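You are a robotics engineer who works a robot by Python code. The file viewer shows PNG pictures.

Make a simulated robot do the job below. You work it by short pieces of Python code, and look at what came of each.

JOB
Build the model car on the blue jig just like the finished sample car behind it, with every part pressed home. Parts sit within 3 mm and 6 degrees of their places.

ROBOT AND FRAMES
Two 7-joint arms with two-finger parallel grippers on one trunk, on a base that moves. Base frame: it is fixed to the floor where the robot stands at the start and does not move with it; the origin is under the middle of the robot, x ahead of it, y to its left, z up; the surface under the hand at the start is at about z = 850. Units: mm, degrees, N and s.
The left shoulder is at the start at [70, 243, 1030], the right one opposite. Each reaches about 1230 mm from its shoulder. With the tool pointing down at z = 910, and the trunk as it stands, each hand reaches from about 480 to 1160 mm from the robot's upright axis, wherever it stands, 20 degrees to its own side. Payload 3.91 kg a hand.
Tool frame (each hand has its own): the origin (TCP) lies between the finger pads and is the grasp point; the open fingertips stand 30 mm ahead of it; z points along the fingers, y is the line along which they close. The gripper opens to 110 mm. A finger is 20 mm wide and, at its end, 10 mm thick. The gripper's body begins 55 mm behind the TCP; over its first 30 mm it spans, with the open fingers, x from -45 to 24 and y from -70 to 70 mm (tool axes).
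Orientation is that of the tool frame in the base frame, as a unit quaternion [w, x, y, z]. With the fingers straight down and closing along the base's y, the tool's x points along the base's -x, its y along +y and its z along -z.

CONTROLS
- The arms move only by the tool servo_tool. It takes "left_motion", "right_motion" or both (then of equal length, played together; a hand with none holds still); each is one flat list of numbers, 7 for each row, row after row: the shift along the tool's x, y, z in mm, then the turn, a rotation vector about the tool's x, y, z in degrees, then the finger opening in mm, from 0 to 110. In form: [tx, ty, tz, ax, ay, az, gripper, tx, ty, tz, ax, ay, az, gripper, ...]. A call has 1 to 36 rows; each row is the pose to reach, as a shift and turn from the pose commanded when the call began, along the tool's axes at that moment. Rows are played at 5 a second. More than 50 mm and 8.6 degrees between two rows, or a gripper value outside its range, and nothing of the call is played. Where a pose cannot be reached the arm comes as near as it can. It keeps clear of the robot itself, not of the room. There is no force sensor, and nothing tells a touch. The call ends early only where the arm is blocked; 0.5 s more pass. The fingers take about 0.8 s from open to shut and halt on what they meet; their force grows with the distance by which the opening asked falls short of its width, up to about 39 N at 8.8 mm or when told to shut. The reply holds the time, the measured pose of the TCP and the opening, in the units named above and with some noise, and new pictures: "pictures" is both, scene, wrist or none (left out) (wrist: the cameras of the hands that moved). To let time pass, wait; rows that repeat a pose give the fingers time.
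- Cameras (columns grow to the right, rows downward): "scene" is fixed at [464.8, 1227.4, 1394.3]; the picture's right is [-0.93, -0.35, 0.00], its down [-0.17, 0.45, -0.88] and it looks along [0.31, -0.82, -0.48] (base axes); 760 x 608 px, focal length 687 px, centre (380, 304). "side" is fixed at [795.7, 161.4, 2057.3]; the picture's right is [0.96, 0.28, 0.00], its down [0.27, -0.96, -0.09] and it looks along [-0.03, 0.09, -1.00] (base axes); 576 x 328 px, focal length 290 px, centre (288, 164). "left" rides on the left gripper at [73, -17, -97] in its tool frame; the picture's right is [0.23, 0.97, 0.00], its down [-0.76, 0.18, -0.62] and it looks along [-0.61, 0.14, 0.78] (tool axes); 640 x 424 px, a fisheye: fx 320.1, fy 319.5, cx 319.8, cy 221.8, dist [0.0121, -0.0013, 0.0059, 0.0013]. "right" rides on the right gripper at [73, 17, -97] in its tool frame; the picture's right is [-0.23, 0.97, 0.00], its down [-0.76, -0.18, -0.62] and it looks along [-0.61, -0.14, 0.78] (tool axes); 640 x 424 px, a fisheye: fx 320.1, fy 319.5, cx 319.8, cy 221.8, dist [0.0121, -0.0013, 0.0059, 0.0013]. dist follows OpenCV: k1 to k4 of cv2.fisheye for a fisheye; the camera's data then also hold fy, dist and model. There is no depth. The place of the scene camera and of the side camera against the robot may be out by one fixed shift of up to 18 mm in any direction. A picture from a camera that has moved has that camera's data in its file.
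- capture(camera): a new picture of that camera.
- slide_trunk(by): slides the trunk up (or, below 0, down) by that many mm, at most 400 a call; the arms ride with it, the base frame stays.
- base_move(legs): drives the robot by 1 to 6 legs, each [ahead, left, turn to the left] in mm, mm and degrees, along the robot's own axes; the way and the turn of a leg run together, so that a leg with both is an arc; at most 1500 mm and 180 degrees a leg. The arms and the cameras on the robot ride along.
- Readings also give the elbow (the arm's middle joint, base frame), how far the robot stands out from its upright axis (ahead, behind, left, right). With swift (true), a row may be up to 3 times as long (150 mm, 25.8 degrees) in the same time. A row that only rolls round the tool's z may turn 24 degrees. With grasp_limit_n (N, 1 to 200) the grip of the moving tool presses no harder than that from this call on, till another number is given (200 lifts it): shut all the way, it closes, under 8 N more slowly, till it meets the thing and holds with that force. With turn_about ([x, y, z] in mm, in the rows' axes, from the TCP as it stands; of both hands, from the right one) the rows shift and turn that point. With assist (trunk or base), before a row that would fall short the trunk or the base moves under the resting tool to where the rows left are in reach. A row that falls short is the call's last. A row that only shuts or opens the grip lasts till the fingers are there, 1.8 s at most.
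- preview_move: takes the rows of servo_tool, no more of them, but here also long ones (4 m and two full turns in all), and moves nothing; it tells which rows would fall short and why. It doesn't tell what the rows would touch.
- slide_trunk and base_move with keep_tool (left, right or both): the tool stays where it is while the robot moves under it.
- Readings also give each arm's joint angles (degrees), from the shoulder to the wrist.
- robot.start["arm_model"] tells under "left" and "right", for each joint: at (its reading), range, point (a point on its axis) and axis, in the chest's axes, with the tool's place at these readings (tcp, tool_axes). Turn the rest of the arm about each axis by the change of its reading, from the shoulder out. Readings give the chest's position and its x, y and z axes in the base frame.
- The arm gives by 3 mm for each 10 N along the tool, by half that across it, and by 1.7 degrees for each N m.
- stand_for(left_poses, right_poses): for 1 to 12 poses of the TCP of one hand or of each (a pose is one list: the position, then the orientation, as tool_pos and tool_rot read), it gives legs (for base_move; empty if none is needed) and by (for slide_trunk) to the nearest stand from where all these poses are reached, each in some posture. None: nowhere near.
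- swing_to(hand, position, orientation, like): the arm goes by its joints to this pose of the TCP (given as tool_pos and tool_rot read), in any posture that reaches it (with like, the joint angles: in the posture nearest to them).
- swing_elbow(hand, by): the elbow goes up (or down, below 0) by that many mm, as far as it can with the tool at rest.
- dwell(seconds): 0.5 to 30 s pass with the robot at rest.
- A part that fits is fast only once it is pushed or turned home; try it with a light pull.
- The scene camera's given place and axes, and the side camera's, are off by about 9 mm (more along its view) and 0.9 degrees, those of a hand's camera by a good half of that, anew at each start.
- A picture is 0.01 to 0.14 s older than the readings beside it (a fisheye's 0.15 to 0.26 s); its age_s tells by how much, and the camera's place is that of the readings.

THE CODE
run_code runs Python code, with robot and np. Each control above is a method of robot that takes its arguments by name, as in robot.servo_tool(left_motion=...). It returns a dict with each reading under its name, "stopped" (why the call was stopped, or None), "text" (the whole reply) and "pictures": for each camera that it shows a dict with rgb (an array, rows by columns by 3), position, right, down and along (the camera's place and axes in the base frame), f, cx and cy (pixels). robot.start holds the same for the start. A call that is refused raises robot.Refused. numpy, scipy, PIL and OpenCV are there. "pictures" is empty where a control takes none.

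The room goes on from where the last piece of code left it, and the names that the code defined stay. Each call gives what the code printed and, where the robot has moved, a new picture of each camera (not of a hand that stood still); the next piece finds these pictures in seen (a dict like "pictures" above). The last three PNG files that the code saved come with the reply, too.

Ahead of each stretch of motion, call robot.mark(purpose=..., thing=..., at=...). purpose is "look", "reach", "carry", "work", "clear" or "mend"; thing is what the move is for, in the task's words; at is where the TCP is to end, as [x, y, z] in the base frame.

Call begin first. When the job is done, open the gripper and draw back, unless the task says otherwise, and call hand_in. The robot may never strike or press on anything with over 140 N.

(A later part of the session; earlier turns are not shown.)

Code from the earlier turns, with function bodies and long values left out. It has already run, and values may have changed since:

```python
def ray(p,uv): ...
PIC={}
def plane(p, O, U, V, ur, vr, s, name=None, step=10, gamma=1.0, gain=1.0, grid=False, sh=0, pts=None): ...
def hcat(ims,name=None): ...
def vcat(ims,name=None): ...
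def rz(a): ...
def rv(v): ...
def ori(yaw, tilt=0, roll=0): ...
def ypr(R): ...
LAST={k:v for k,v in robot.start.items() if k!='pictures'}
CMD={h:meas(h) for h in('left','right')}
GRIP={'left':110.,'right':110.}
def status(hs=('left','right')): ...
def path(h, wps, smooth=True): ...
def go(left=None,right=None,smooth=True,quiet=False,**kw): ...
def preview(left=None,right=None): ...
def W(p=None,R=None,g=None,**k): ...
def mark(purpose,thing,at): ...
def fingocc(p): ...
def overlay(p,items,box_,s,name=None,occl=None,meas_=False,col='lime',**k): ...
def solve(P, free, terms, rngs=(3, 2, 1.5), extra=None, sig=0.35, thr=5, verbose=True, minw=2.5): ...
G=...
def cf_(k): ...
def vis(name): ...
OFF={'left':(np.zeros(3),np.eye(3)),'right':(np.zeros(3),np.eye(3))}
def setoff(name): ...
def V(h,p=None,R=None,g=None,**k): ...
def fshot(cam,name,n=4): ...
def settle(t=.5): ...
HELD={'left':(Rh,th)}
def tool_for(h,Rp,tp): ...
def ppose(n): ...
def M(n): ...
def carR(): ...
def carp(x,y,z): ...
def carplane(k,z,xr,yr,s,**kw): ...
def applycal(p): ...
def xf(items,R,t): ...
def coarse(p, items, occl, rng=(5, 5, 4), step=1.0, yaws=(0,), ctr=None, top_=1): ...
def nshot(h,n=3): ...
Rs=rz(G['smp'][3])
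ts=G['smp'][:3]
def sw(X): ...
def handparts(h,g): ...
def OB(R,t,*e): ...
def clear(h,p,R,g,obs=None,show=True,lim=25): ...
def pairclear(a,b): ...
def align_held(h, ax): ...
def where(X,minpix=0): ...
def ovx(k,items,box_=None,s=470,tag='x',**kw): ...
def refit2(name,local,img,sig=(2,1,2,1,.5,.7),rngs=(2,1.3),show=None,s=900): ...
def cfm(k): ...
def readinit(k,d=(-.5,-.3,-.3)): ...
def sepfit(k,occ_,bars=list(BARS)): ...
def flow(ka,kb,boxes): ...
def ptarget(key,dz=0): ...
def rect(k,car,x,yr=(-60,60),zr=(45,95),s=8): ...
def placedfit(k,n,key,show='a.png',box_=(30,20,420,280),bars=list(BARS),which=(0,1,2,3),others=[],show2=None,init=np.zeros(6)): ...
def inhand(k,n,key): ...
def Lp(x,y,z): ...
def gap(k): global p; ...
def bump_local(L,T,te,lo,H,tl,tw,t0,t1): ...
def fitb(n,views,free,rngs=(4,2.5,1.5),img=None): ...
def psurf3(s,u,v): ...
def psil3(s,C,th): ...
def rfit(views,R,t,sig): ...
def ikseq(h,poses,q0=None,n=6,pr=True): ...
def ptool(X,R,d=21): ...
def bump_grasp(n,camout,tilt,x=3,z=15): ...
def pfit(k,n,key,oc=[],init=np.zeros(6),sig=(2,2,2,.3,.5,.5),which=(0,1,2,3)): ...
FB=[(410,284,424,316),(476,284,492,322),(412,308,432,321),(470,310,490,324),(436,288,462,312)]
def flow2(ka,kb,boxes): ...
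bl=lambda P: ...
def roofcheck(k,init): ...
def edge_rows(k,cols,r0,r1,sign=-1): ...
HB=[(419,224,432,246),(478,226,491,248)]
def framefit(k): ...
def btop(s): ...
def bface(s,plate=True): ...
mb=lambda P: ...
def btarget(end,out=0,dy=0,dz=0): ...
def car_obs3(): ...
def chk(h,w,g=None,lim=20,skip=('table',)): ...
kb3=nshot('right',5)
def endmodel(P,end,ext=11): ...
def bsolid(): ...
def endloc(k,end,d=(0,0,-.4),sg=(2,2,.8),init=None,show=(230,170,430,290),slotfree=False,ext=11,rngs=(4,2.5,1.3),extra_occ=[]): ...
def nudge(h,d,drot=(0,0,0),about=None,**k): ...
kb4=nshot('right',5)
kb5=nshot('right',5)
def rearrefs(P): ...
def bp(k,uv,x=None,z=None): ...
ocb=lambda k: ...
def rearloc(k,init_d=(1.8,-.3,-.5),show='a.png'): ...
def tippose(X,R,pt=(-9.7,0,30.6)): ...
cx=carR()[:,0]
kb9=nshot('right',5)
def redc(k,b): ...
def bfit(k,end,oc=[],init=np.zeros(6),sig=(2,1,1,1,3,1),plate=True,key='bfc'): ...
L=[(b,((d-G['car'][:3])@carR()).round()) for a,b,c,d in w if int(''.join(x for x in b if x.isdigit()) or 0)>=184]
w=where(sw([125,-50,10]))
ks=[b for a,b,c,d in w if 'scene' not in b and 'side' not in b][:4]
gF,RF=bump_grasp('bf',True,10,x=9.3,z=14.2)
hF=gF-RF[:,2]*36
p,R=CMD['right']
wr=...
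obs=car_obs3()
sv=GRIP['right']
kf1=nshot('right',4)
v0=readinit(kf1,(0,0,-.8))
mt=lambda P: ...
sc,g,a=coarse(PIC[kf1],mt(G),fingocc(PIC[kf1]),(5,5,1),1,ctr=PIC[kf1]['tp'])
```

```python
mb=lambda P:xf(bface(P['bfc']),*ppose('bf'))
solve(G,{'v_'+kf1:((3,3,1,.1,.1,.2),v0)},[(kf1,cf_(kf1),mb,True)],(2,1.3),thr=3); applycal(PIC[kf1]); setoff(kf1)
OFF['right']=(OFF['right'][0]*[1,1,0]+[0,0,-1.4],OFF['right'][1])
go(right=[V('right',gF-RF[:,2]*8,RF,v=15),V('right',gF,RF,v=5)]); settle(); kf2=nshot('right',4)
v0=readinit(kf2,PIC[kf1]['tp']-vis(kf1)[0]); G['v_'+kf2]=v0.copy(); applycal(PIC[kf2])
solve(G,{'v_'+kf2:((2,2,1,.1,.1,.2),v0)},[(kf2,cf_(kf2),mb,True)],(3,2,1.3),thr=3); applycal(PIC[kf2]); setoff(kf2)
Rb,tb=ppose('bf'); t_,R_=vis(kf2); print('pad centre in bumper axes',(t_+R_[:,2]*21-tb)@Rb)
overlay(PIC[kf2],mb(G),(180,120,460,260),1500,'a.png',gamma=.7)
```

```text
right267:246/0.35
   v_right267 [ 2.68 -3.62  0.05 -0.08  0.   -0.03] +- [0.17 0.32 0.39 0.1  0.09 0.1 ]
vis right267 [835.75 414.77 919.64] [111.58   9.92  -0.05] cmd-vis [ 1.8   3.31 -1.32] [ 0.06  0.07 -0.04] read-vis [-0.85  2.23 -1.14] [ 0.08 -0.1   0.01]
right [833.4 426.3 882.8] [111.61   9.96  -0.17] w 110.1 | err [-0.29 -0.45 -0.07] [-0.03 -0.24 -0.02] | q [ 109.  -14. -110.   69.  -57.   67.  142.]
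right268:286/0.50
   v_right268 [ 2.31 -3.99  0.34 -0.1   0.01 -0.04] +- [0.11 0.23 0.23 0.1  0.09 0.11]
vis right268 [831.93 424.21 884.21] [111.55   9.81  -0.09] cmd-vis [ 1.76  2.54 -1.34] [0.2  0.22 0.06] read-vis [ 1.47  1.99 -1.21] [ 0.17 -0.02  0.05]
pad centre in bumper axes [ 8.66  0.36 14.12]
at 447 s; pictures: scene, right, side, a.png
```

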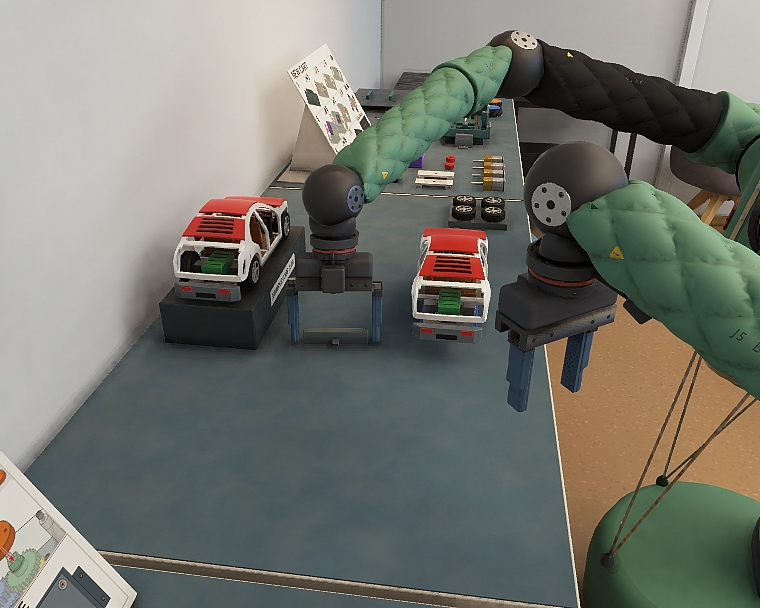

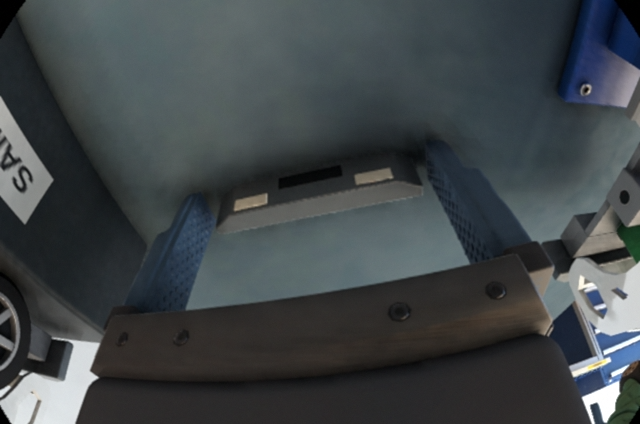

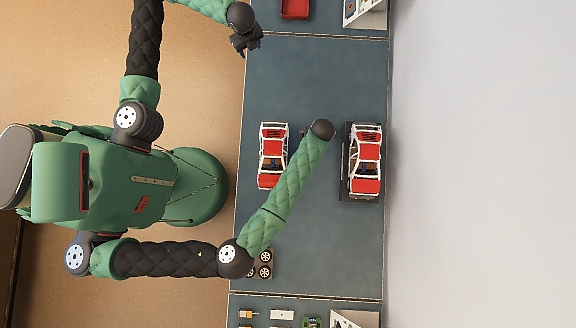

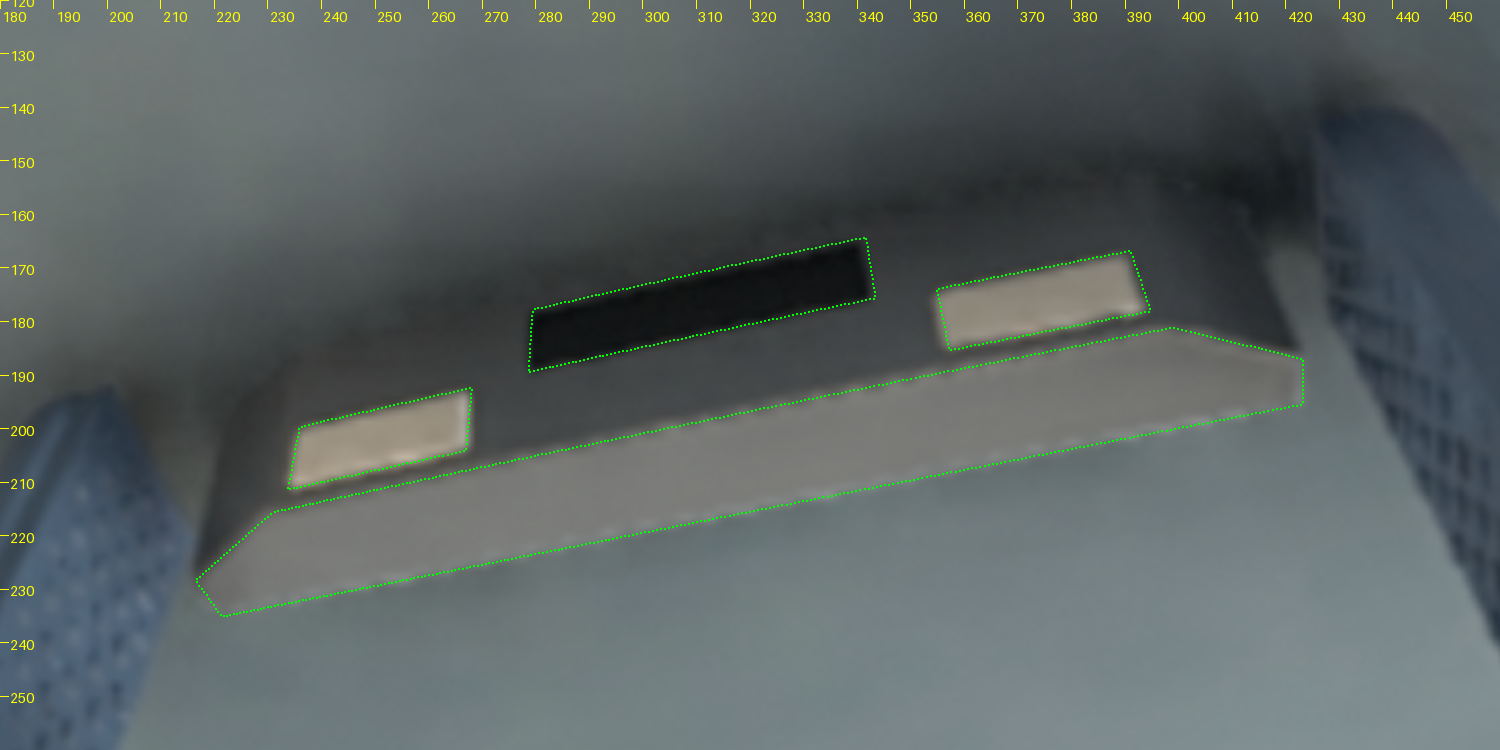

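```python
p,R=CMD['right']; d=Rb@np.array([1.7,-.4,0])
go(right=[W(p+d,g=101,n=1),W(n=1),W(g=0,n=1),W(g=0,n=3)],smooth=False); settle(); kf3=nshot('right',5)
HELD['right']=(R_.T@Rb,R_.T@(tb-t_-d)); align_held('right',1); HELD['right'][1][1]=-.7; Hn=HELD['right']; print(Hn[1])
refit2(kf3,lambda P:bface(P['bfc']),None,sig=(2,1,.8,.3,.7,.4),rngs=(3,2,1.3),show=(180,120,460,260),s=1500)
Rh,th=HELD['right']; print('pad centre',(np.array([0,0,21.])-th)@Rh)
pI,RI=tool_for('right',*btarget(1,22)); print(pI,ypr(RI))
p,R=CMD['right']
wr=[W(p+[0,0,50],v=24),W([865,250,985],ori(-252,10),v=36),W([830,110,975],RI,v=36),V('right',pI+cx*18+[0,0,18],RI,v=30),V('right',pI,RI,v=12)]
obs['tray']=OB(rz(13.25),[753.4,-143.9,849],-62,62,-62,62,0,32)
chk('right',wr,97,lim=22); preview(right=wr); clear('right',*tool_for('right',*btarget(1,0)),97,obs,lim=15)
```

```text
right [832.5 424.3 882.9] [111.7   10.16  -0.05] w 96.7 | err [-1.44 -0.72  0.03] [ 0.11 -0.06  0.09] | q [ 109.  -14. -110.   69.  -57.   67.  142.]
[-7.81 -0.7  36.68]
right269:281/0.39
   h [-0.47  0.02  0.53 -0.03 -1.54 -0.12] +- [0.19 0.11 0.27 0.25 0.29 0.18]
held [-8.28 -0.68 37.22]
pad centre [10.53 -0.71 14.86]
[732.93 115.07 922.58] [103.68   8.25  -0.04]
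right [847. 178. 980.] [(7.3, 'fing', 'c_low')]
right [838. 144. 977.] [(20.7, 'fing', 'c_low')]
right [735. 118. 921.] [(20.7, 'fing', 'c_low')]
right every row is in reach
right [728. 136. 923.] [103.68   8.25  -0.04] [(-0.7, 'fing', 'c_low'), (11.8, 'fing', 'c_ch')]
at 449 s; pictures: scene, right, side, a.png
```

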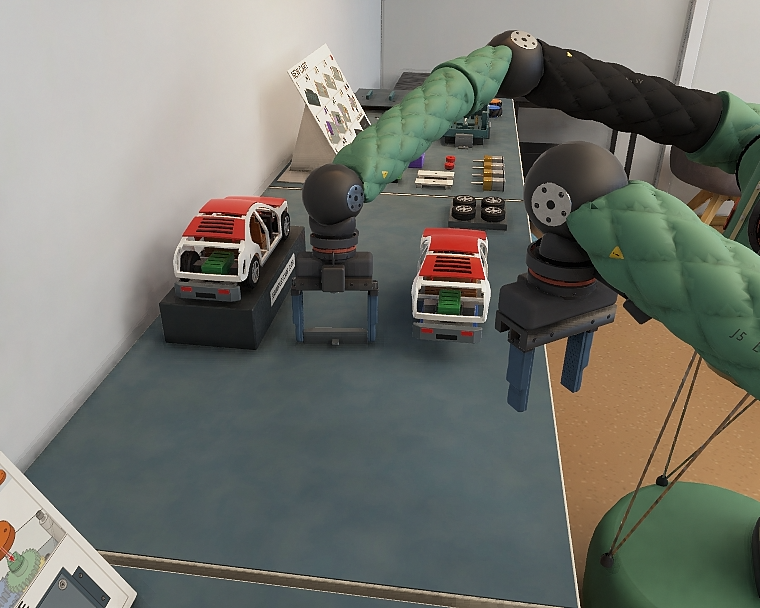

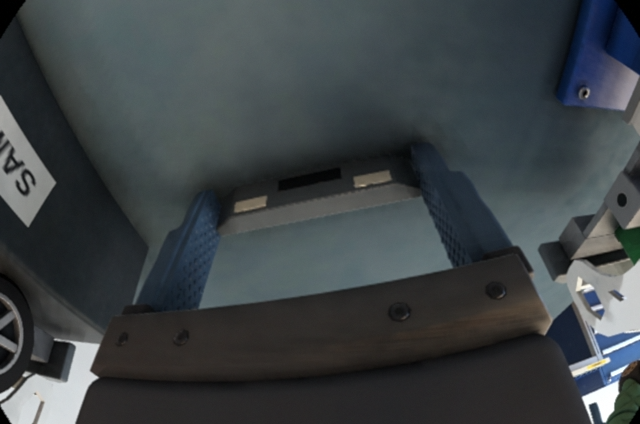

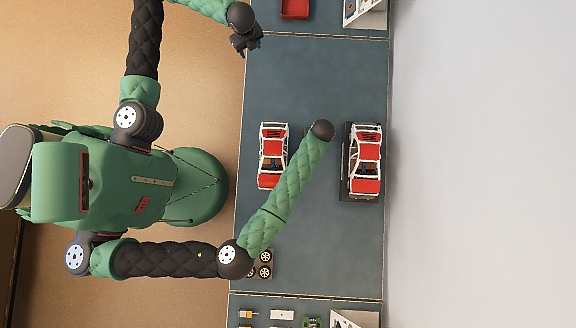

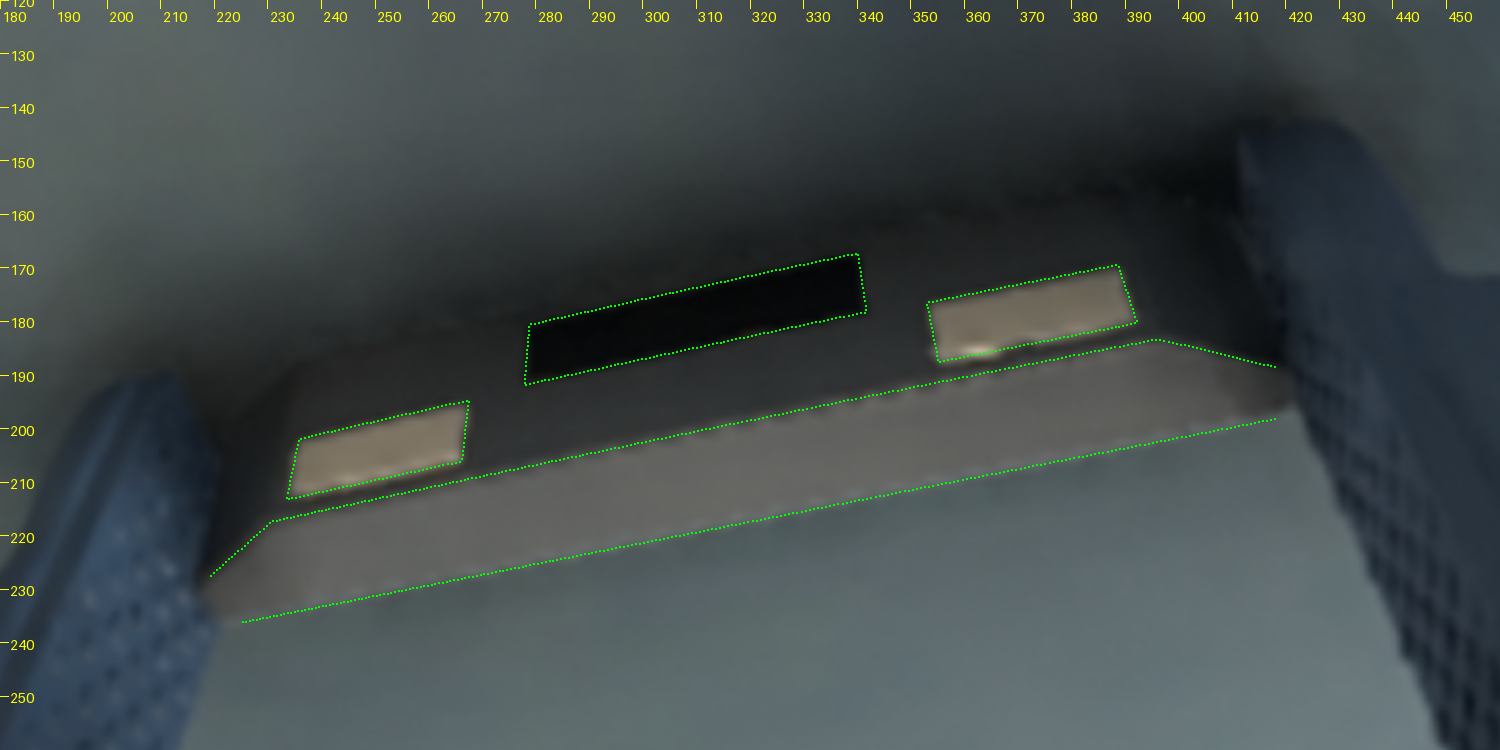

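```python
import inspect
print(wr)
print(HELD['right'],Hn)
status()
```

```text
[{'v': 24, 'p': array([833.94, 425.02, 932.87])}, {'v': 36, 'p': array([865., 250., 985.]), 'R': array([[ 0.3 , -0.95, -0.05],
       [-0.94, -0.31,  0.17],
       [-0.17,  0.  , -0.98]])}, {'v': 36, 'p': array([830., 110., 975.]), 'R': array([[ 0.23, -0.97, -0.03],
       [-0.96, -0.24,  0.14],
       [-0.14, -0.  , -0.99]])}, {'v': 30, 'p': array([738.99, 100.13, 939.25]), 'R': array([[ 0.23, -0.97, -0.04],
       [-0.96, -0.24,  0.14],
       [-0.15,  0.  , -0.99]])}, {'v': 12, 'p': array([734.7 , 117.61, 921.24]), 'R': array([[ 0.23, -0.97, -0.04],
       [-0.96, -0.24,  0.14],
       [-0.15,  0.  , -0.99]])}]
(array([[ 0.99, -0.  , -0.14],
       [-0.  , -1.  , -0.  ],
       [-0.14,  0.  , -0.99]]), array([-8.28, -0.68, 37.22])) (array([[ 0.99, -0.  , -0.17],
       [-0.  , -1.  , -0.  ],
       [-0.17,  0.  , -0.99]]), array([-7.81, -0.7 , 36.68]))
left [ 499.2  639.8 1011.7] [-40.24  -0.04   0.11] w 60.0 | err [-0.8 -0.2  1.7] [ 0.11 -0.04 -0.24] | q [ 102.  109.  -76.  129.  103. -112.  -19.]
right [832.6 424.2 882.9] [111.7   10.16  -0.05] w 96.7 | err [-1.34 -0.82  0.03] [ 0.11 -0.06  0.09] | q [ 109.  -14. -110.   69.  -57.   67.  142.]
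at 449 s; pictures: none, as the robot has not moved
```

```python
fshot('scene','scene65',4)
from PIL import Image
Image.fromarray(PIC['scene65']['rgb'].astype(np.uint8)).resize((1520,1216),Image.BICUBIC).save('a.png')
```

```text
at 449 s; pictures: a.png
```

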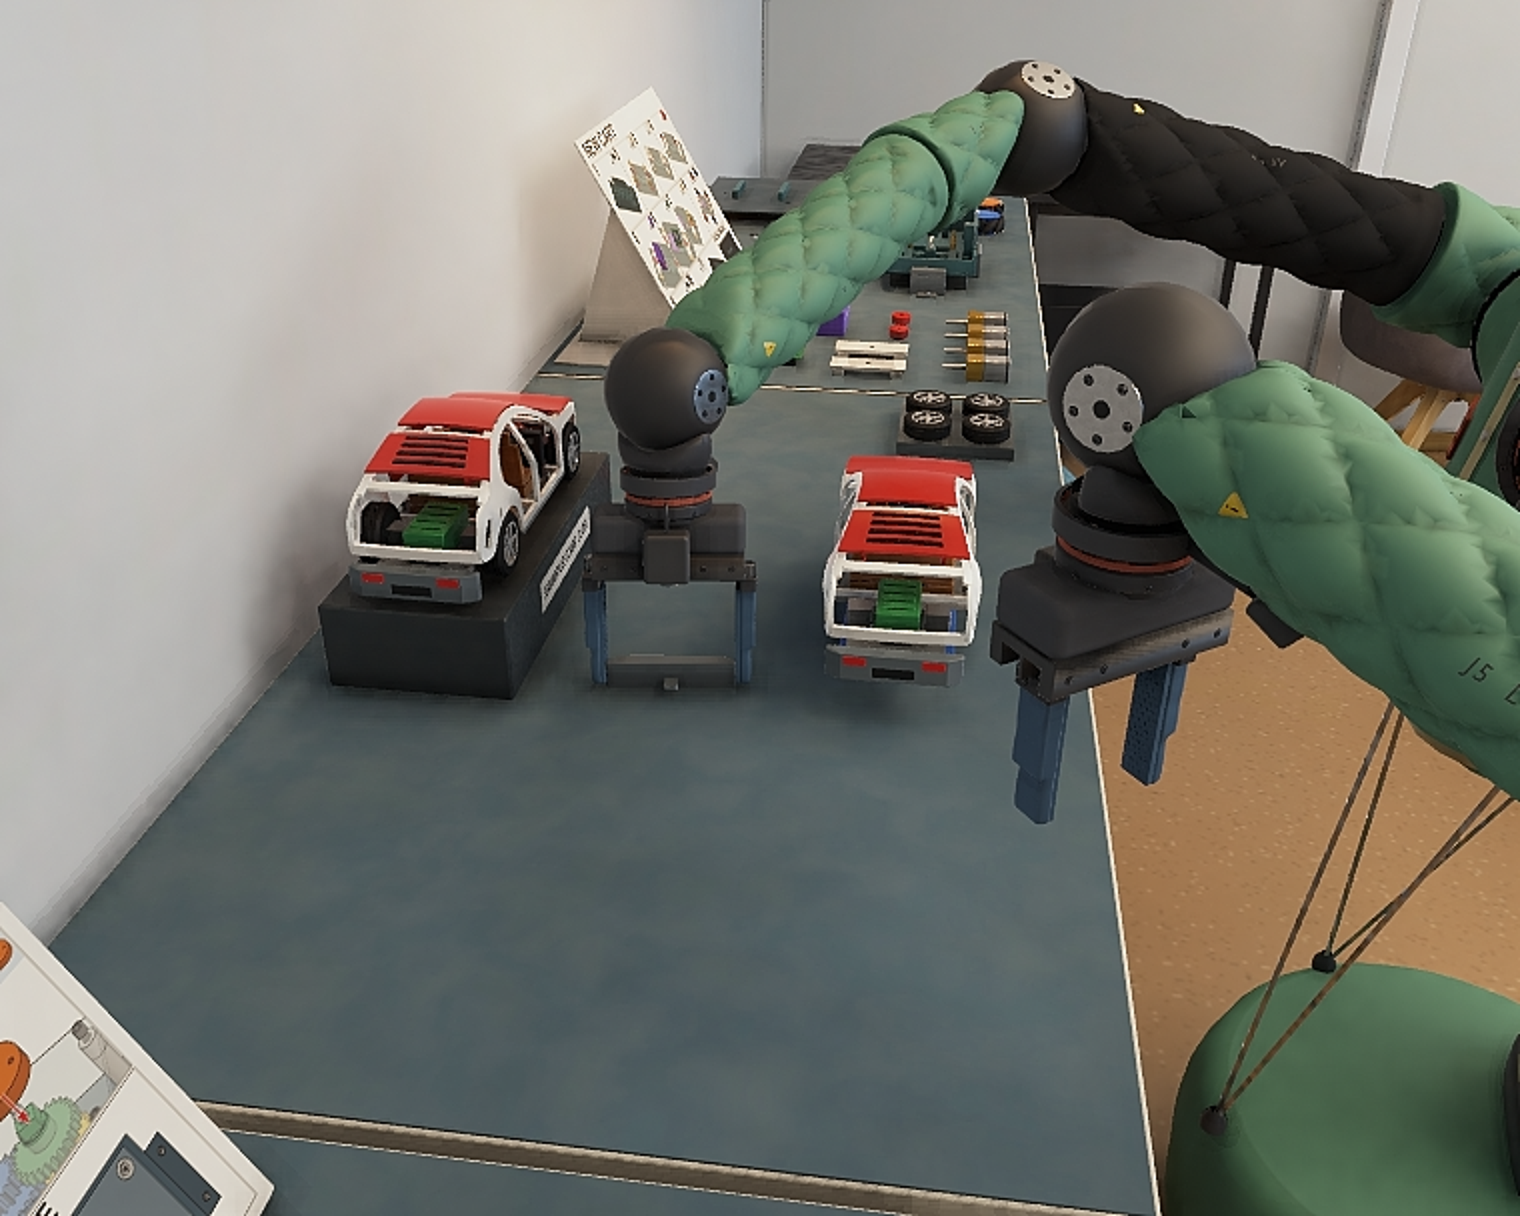

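```python
HELD['right']=(Hn[0].copy(),np.array([-8.0,-0.69,36.9]))
pI,RI=tool_for('right',*btarget(1,22)); print(pI,ypr(RI))
p0,R0=CMD['right']
wr=[W(p0+[0,0,55],v=26),
    V('right',(868,260,1000),ori(108,10),v=38),
    V('right',(850,120,1005),RI,v=38),
    V('right',pI+carR()@[25,0,32],RI,v=34),
    V('right',pI,RI,v=14)]
chk('right',wr,97,lim=30)
print(obs.keys())
print(len(path('right',wr)))
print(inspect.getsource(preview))
preview('right',wr)
```

```text
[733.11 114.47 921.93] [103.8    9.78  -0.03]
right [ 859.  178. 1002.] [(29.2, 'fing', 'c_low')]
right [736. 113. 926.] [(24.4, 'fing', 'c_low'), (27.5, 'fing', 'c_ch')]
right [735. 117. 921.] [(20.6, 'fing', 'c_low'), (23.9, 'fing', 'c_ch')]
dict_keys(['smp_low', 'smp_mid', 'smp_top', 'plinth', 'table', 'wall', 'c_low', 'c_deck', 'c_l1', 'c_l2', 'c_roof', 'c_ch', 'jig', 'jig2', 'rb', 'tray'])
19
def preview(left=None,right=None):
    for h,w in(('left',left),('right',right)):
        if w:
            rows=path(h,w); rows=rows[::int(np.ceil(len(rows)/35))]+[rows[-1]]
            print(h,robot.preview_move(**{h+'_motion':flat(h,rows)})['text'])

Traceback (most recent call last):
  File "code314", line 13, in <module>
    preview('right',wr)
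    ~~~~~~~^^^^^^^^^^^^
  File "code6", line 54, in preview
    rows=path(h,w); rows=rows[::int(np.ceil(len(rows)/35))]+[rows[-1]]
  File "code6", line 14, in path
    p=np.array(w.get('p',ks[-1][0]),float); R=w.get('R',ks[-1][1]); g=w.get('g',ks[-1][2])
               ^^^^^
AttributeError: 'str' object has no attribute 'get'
at 449 s; pictures: none, as the robot has not moved
```

```python
preview(right=wr)
mark('carry','front bumper',pI)
go(right=wr); settle()
k=nshot('right'); print(k)
c=endloc(k,+1,d=(0,0,-.4),show=(200,130,460,310))
```

```text
right every row is in reach
right [734.2 115.  922.1] [103.76  10.07   0.17] w 96.7 | err [-0.67 -2.01  1.5 ] [ 0.03  0.04 -0.07] | q [ 121.   19. -114.  114.  -62.   58.  158.]
right270
right270:76/0.76
   v_right270 [ 1.8  -3.13 -1.46  0.    0.    0.14] +- [0.2  0.49 0.41 0.08 0.08 0.14]
vis right270 [734.3  114.6  922.97] [103.89  10.     0.18] cmd-vis [ 0.58  2.41 -2.38] [ 0.04 -0.03 -0.06] read-vis [-0.1   0.6  -0.57] [ 0.07  0.01 -0.13]
tab tip: gap 9.74  y 1.02  dz 1.19 rot(car) [-0.21  0.22  0.12]
at 453 s; pictures: scene, right, side, a.png
```

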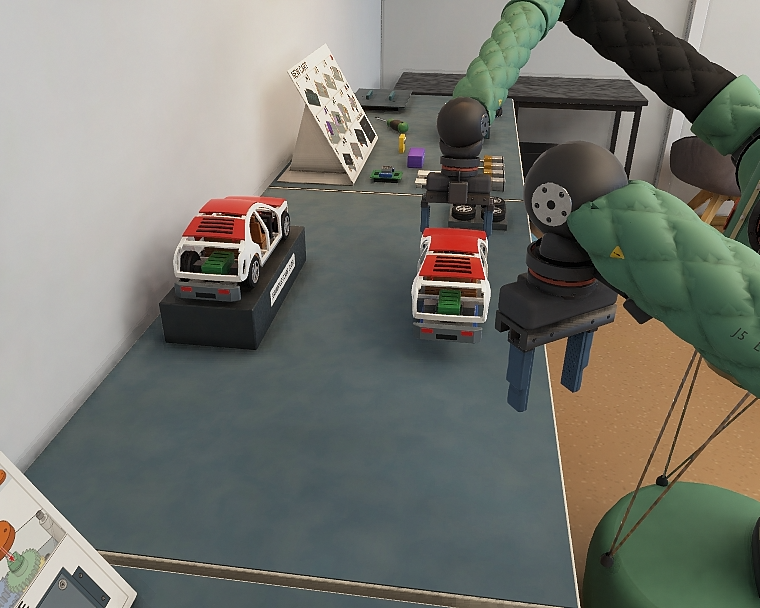

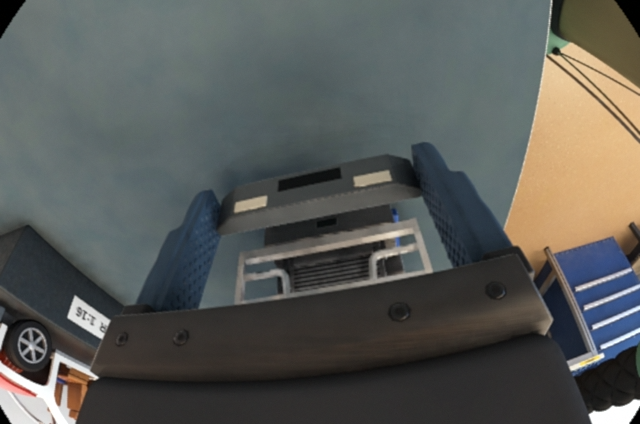

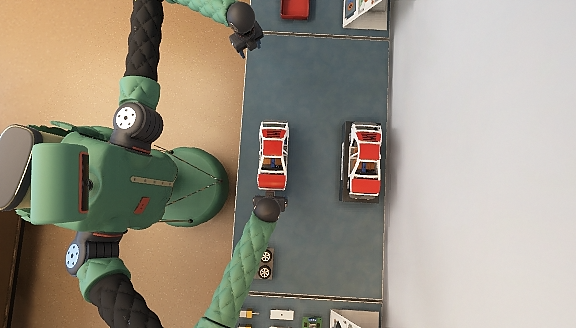

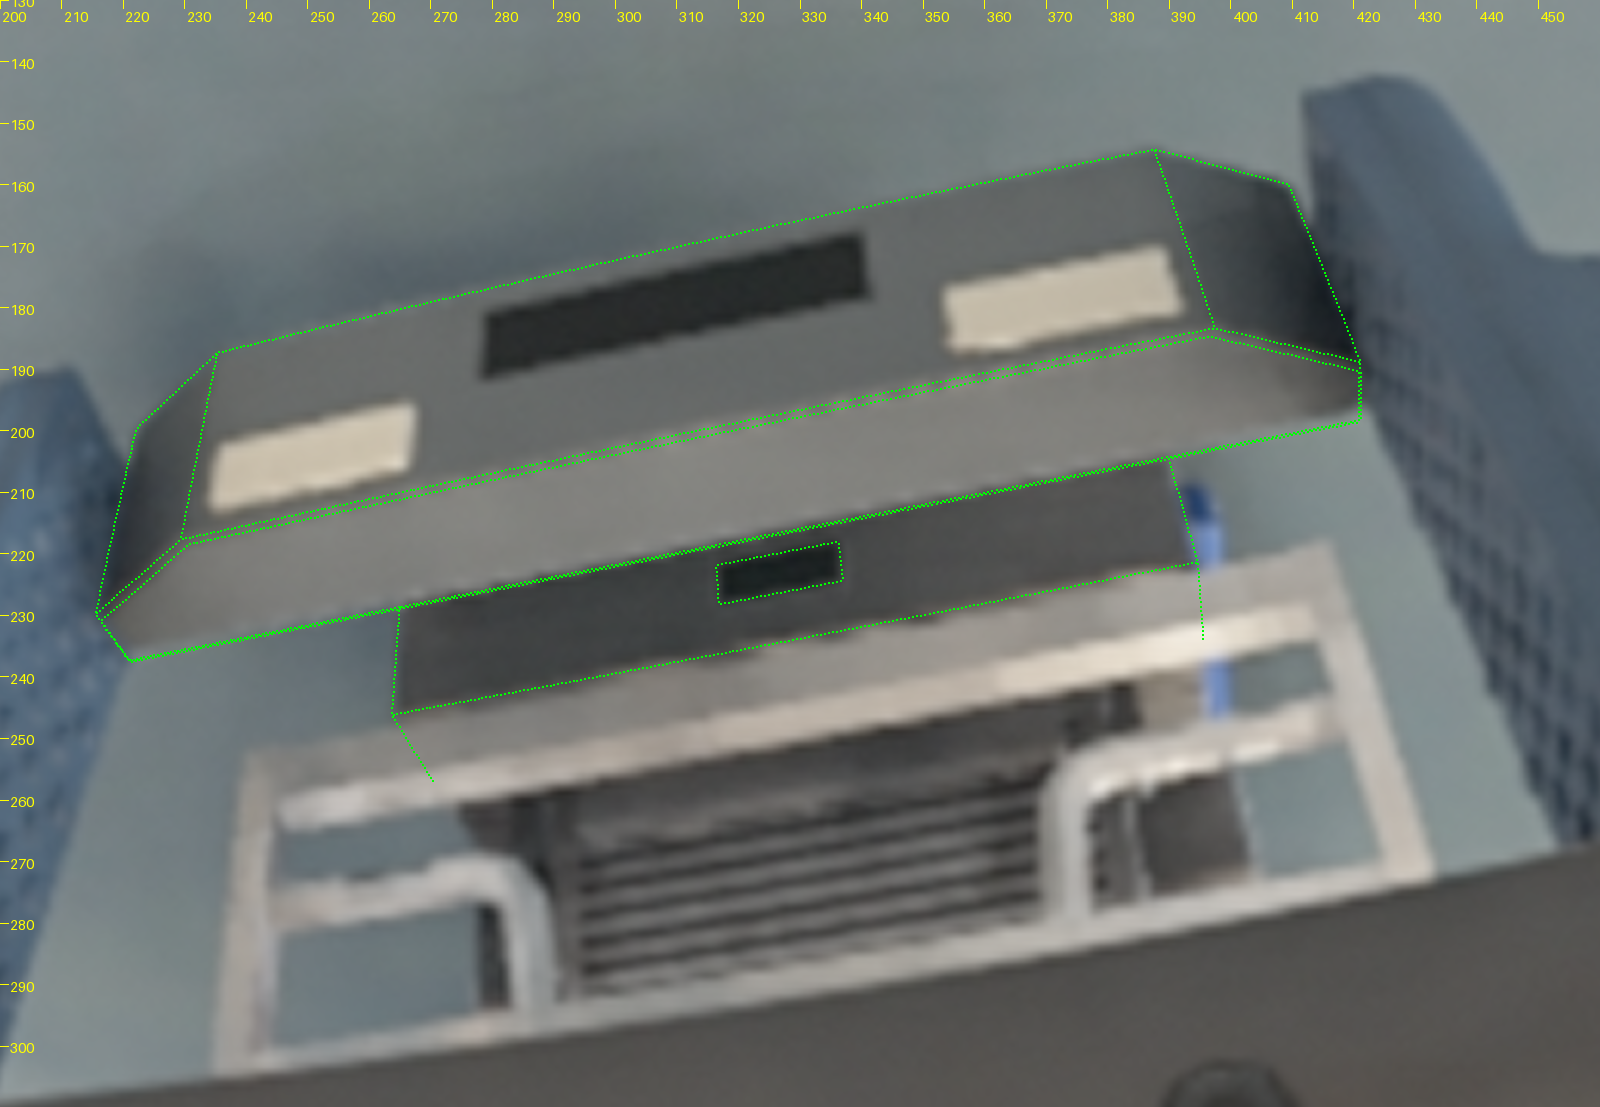

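```python
H0=(HELD['right'][0].copy(),HELD['right'][1].copy())
refit2('right270',lambda P:bface(G['bfc']),None,sig=(1,1,1,.7,.7,.7),rngs=(2,1.3),show=(200,130,460,310),s=1500)
print(G['h'])
```

```text
right270:281/0.32
   h [-0.43 -0.03  0.62  0.04 -1.52 -0.11] +- [0.19 0.16 0.28 0.46 0.3  0.31]
held [-8.43 -0.72 37.52]
[-0.43 -0.03  0.62  0.04 -1.52 -0.11]
at 453 s; pictures: a.png
```

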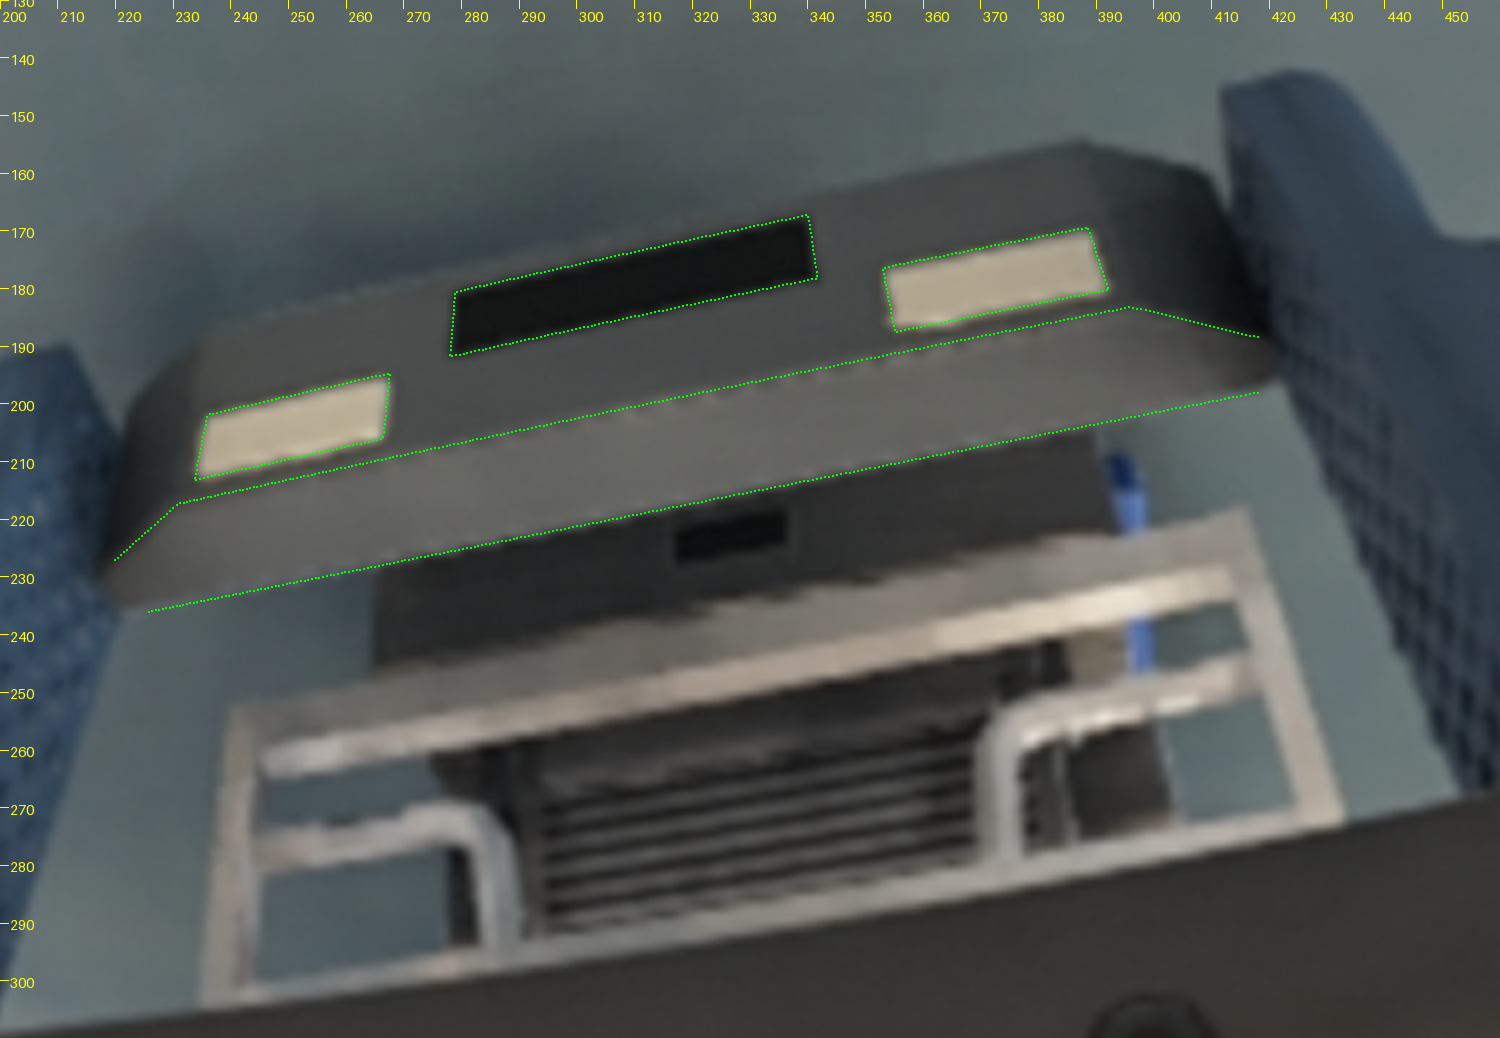

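```python
p=PIC['right270']
def carray(p,uv,axis,val):
    o,d=p['position'],ray(p,uv)
    if isinstance(d,tuple): o,d=d
    o=(o-G['car'][:3])@carR(); d=np.array(d).reshape(3)@carR(); return o+d*(val-o[axis])/d[axis]
for uv in [(238.5,252.5),(416,218.5),(246,259),(412,228.5),(234,304),(433,272)]:
    print(uv,[carray(p,uv,0,x).round(1) for x in(123,125,127)])
```

```text
(238.5, 252.5) [array([123. ,  53. ,  -1.6]), array([125. ,  51.9,   0. ]), array([127. ,  50.8,   1.6])]
(416, 218.5) [array([123., -48.,  -2.]), array([125. , -47.5,  -0.3]), array([127. , -47.1,   1.3])]
(246, 259) [array([123. ,  47.7,   4. ]), array([125. ,  46.7,   5.5]), array([127. ,  45.6,   7.1])]
(412, 228.5) [array([123. , -44.2,   4.1]), array([125. , -43.9,   5.7]), array([127. , -43.5,   7.2])]
(234, 304) [array([123. ,  52.2,  31.7]), array([125. ,  51.1,  32.8]), array([127. ,  50. ,  33.9])]
(433, 272) [array([123. , -48. ,  32.1]), array([125. , -47.6,  33.3]), array([127. , -47.2,  34.4])]
at 453 s; pictures: none, as the robot has not moved
```

```python
HELD['right']=(rv(np.array([0.02,-.7,-.1]))@H0[0],(H0[1]+HELD['right'][1])/2)
c=endloc('right270',+1,d=(0,0,-.4),show=None)
dz=c[2]-G['slot'][1:3].mean()
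mark('carry','front bumper',carp(137,0,20))
go(right=[nudge('right',[-(c[0]-126.5-2.5),-c[1],-dz],v=5)]); settle()
k=nshot('right'); print(k)
c=endloc(k,+1,d=(0,0,-.4),show=(200,130,460,310))
```

```text
right270:77/0.86
   v_right270 [ 1.8  -3.14 -1.49  0.    0.    0.14] +- [0.2  0.49 0.41 0.08 0.08 0.14]
vis right270 [734.3  114.59 922.95] [103.89  10.     0.18] cmd-vis [ 0.57  2.41 -2.35] [ 0.04 -0.03 -0.06] read-vis [-0.1   0.61 -0.55] [ 0.07  0.01 -0.13]
tab tip: gap 9.55  y 1.01  dz 1.05 rot(car) [-0.17  0.92  0.22]
right [730.7 122.1 921.6] [103.77  10.05   0.01] w 96.7 | err [-1.51 -1.52  2.06] [ 0.05 -0.12 -0.09] | q [ 121.   18. -114.  113.  -62.   58.  159.]
right271
right271:57/0.41
   v_right271 [ 2.72 -3.05  0.01  0.   -0.02  0.19] +- [0.18 0.48 0.4  0.08 0.08 0.14]
vis right271 [731.8  120.32 921.7 ] [103.98   9.99   0.27] cmd-vis [ 0.41  3.3  -2.16] [ 0.08 -0.11 -0.16] read-vis [-1.    1.68 -0.2 ] [ 0.1  -0.07 -0.24]
tab tip: gap 3.40  y -0.14  dz -0.20 rot(car) [-0.26  0.9   0.32]
at 455 s; pictures: scene, right, side, a.png
```

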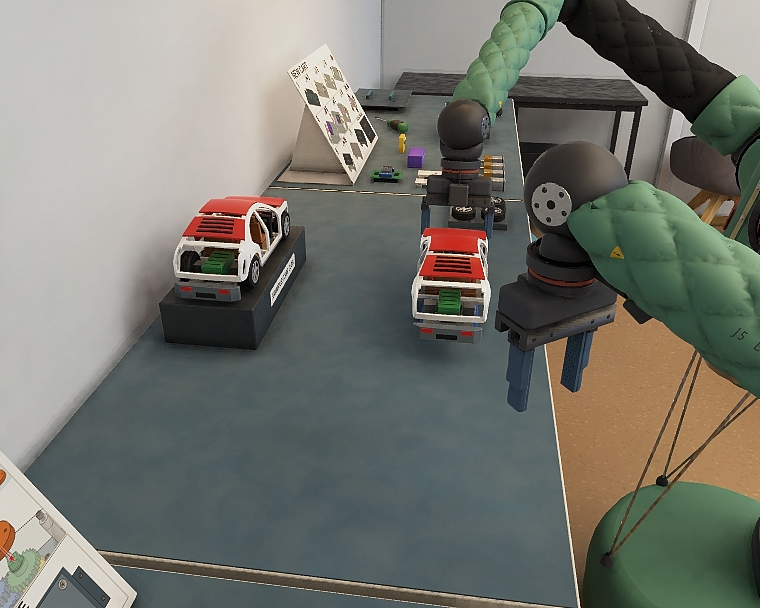

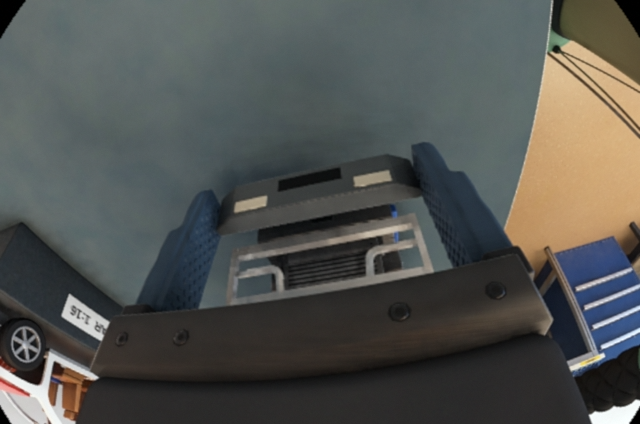

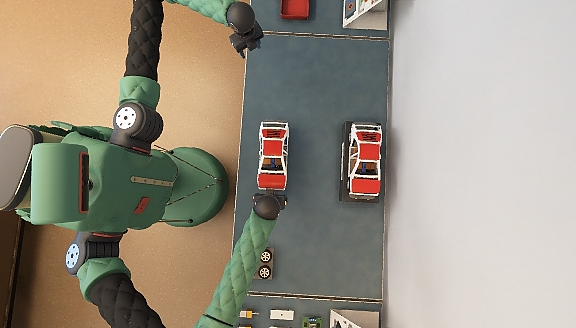

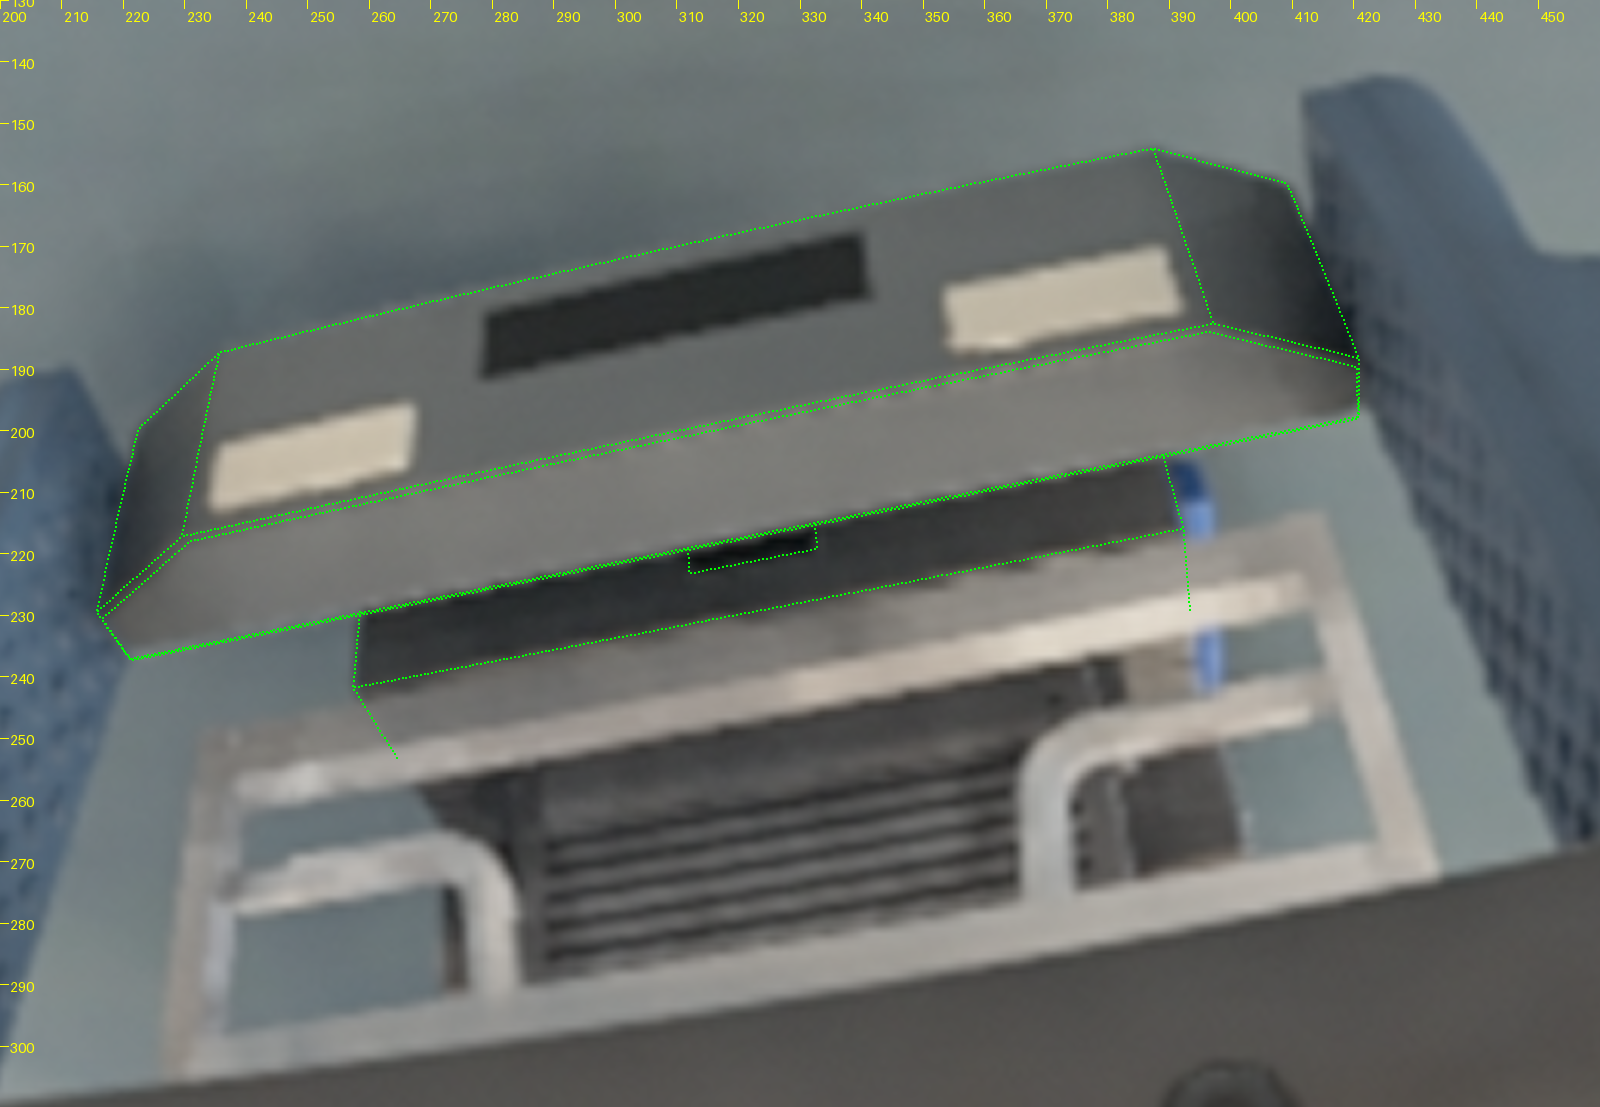

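```python
mark('work','front bumper',carp(143,0,21))
go(right=[nudge('right',[-6,0.1,0.25],v=3)]); settle()
k=nshot('right'); print(k)
c=endloc(k,+1,d=(-.5,1,-.4),show=(200,130,460,310))
```

```text
right [729.7 126.9 921.8] [103.76  10.07   0.17] w 96.7 | err [-1.17 -2.57  2.01] [ 0.03  0.04 -0.07] | q [ 121.   17. -114.  113.  -62.   58.  159.]
right272
right272:5/0.27
   v_right272 [ 2.94 -3.41 -0.28 -0.   -0.    0.15] +- [0.53 1.94 0.54 0.08 0.08 0.15]
vis right272 [730.47 125.96 922.13] [103.9   10.12   0.26] cmd-vis [ 0.4   3.51 -2.34] [-0.06 -0.13 -0.08] read-vis [-0.77  0.94 -0.33] [-0.03 -0.09 -0.15]
tab tip: gap -2.46  y -0.04  dz 0.29 rot(car) [-0.25  1.04  0.24]
at 456 s; pictures: scene, right, side, a.png
```

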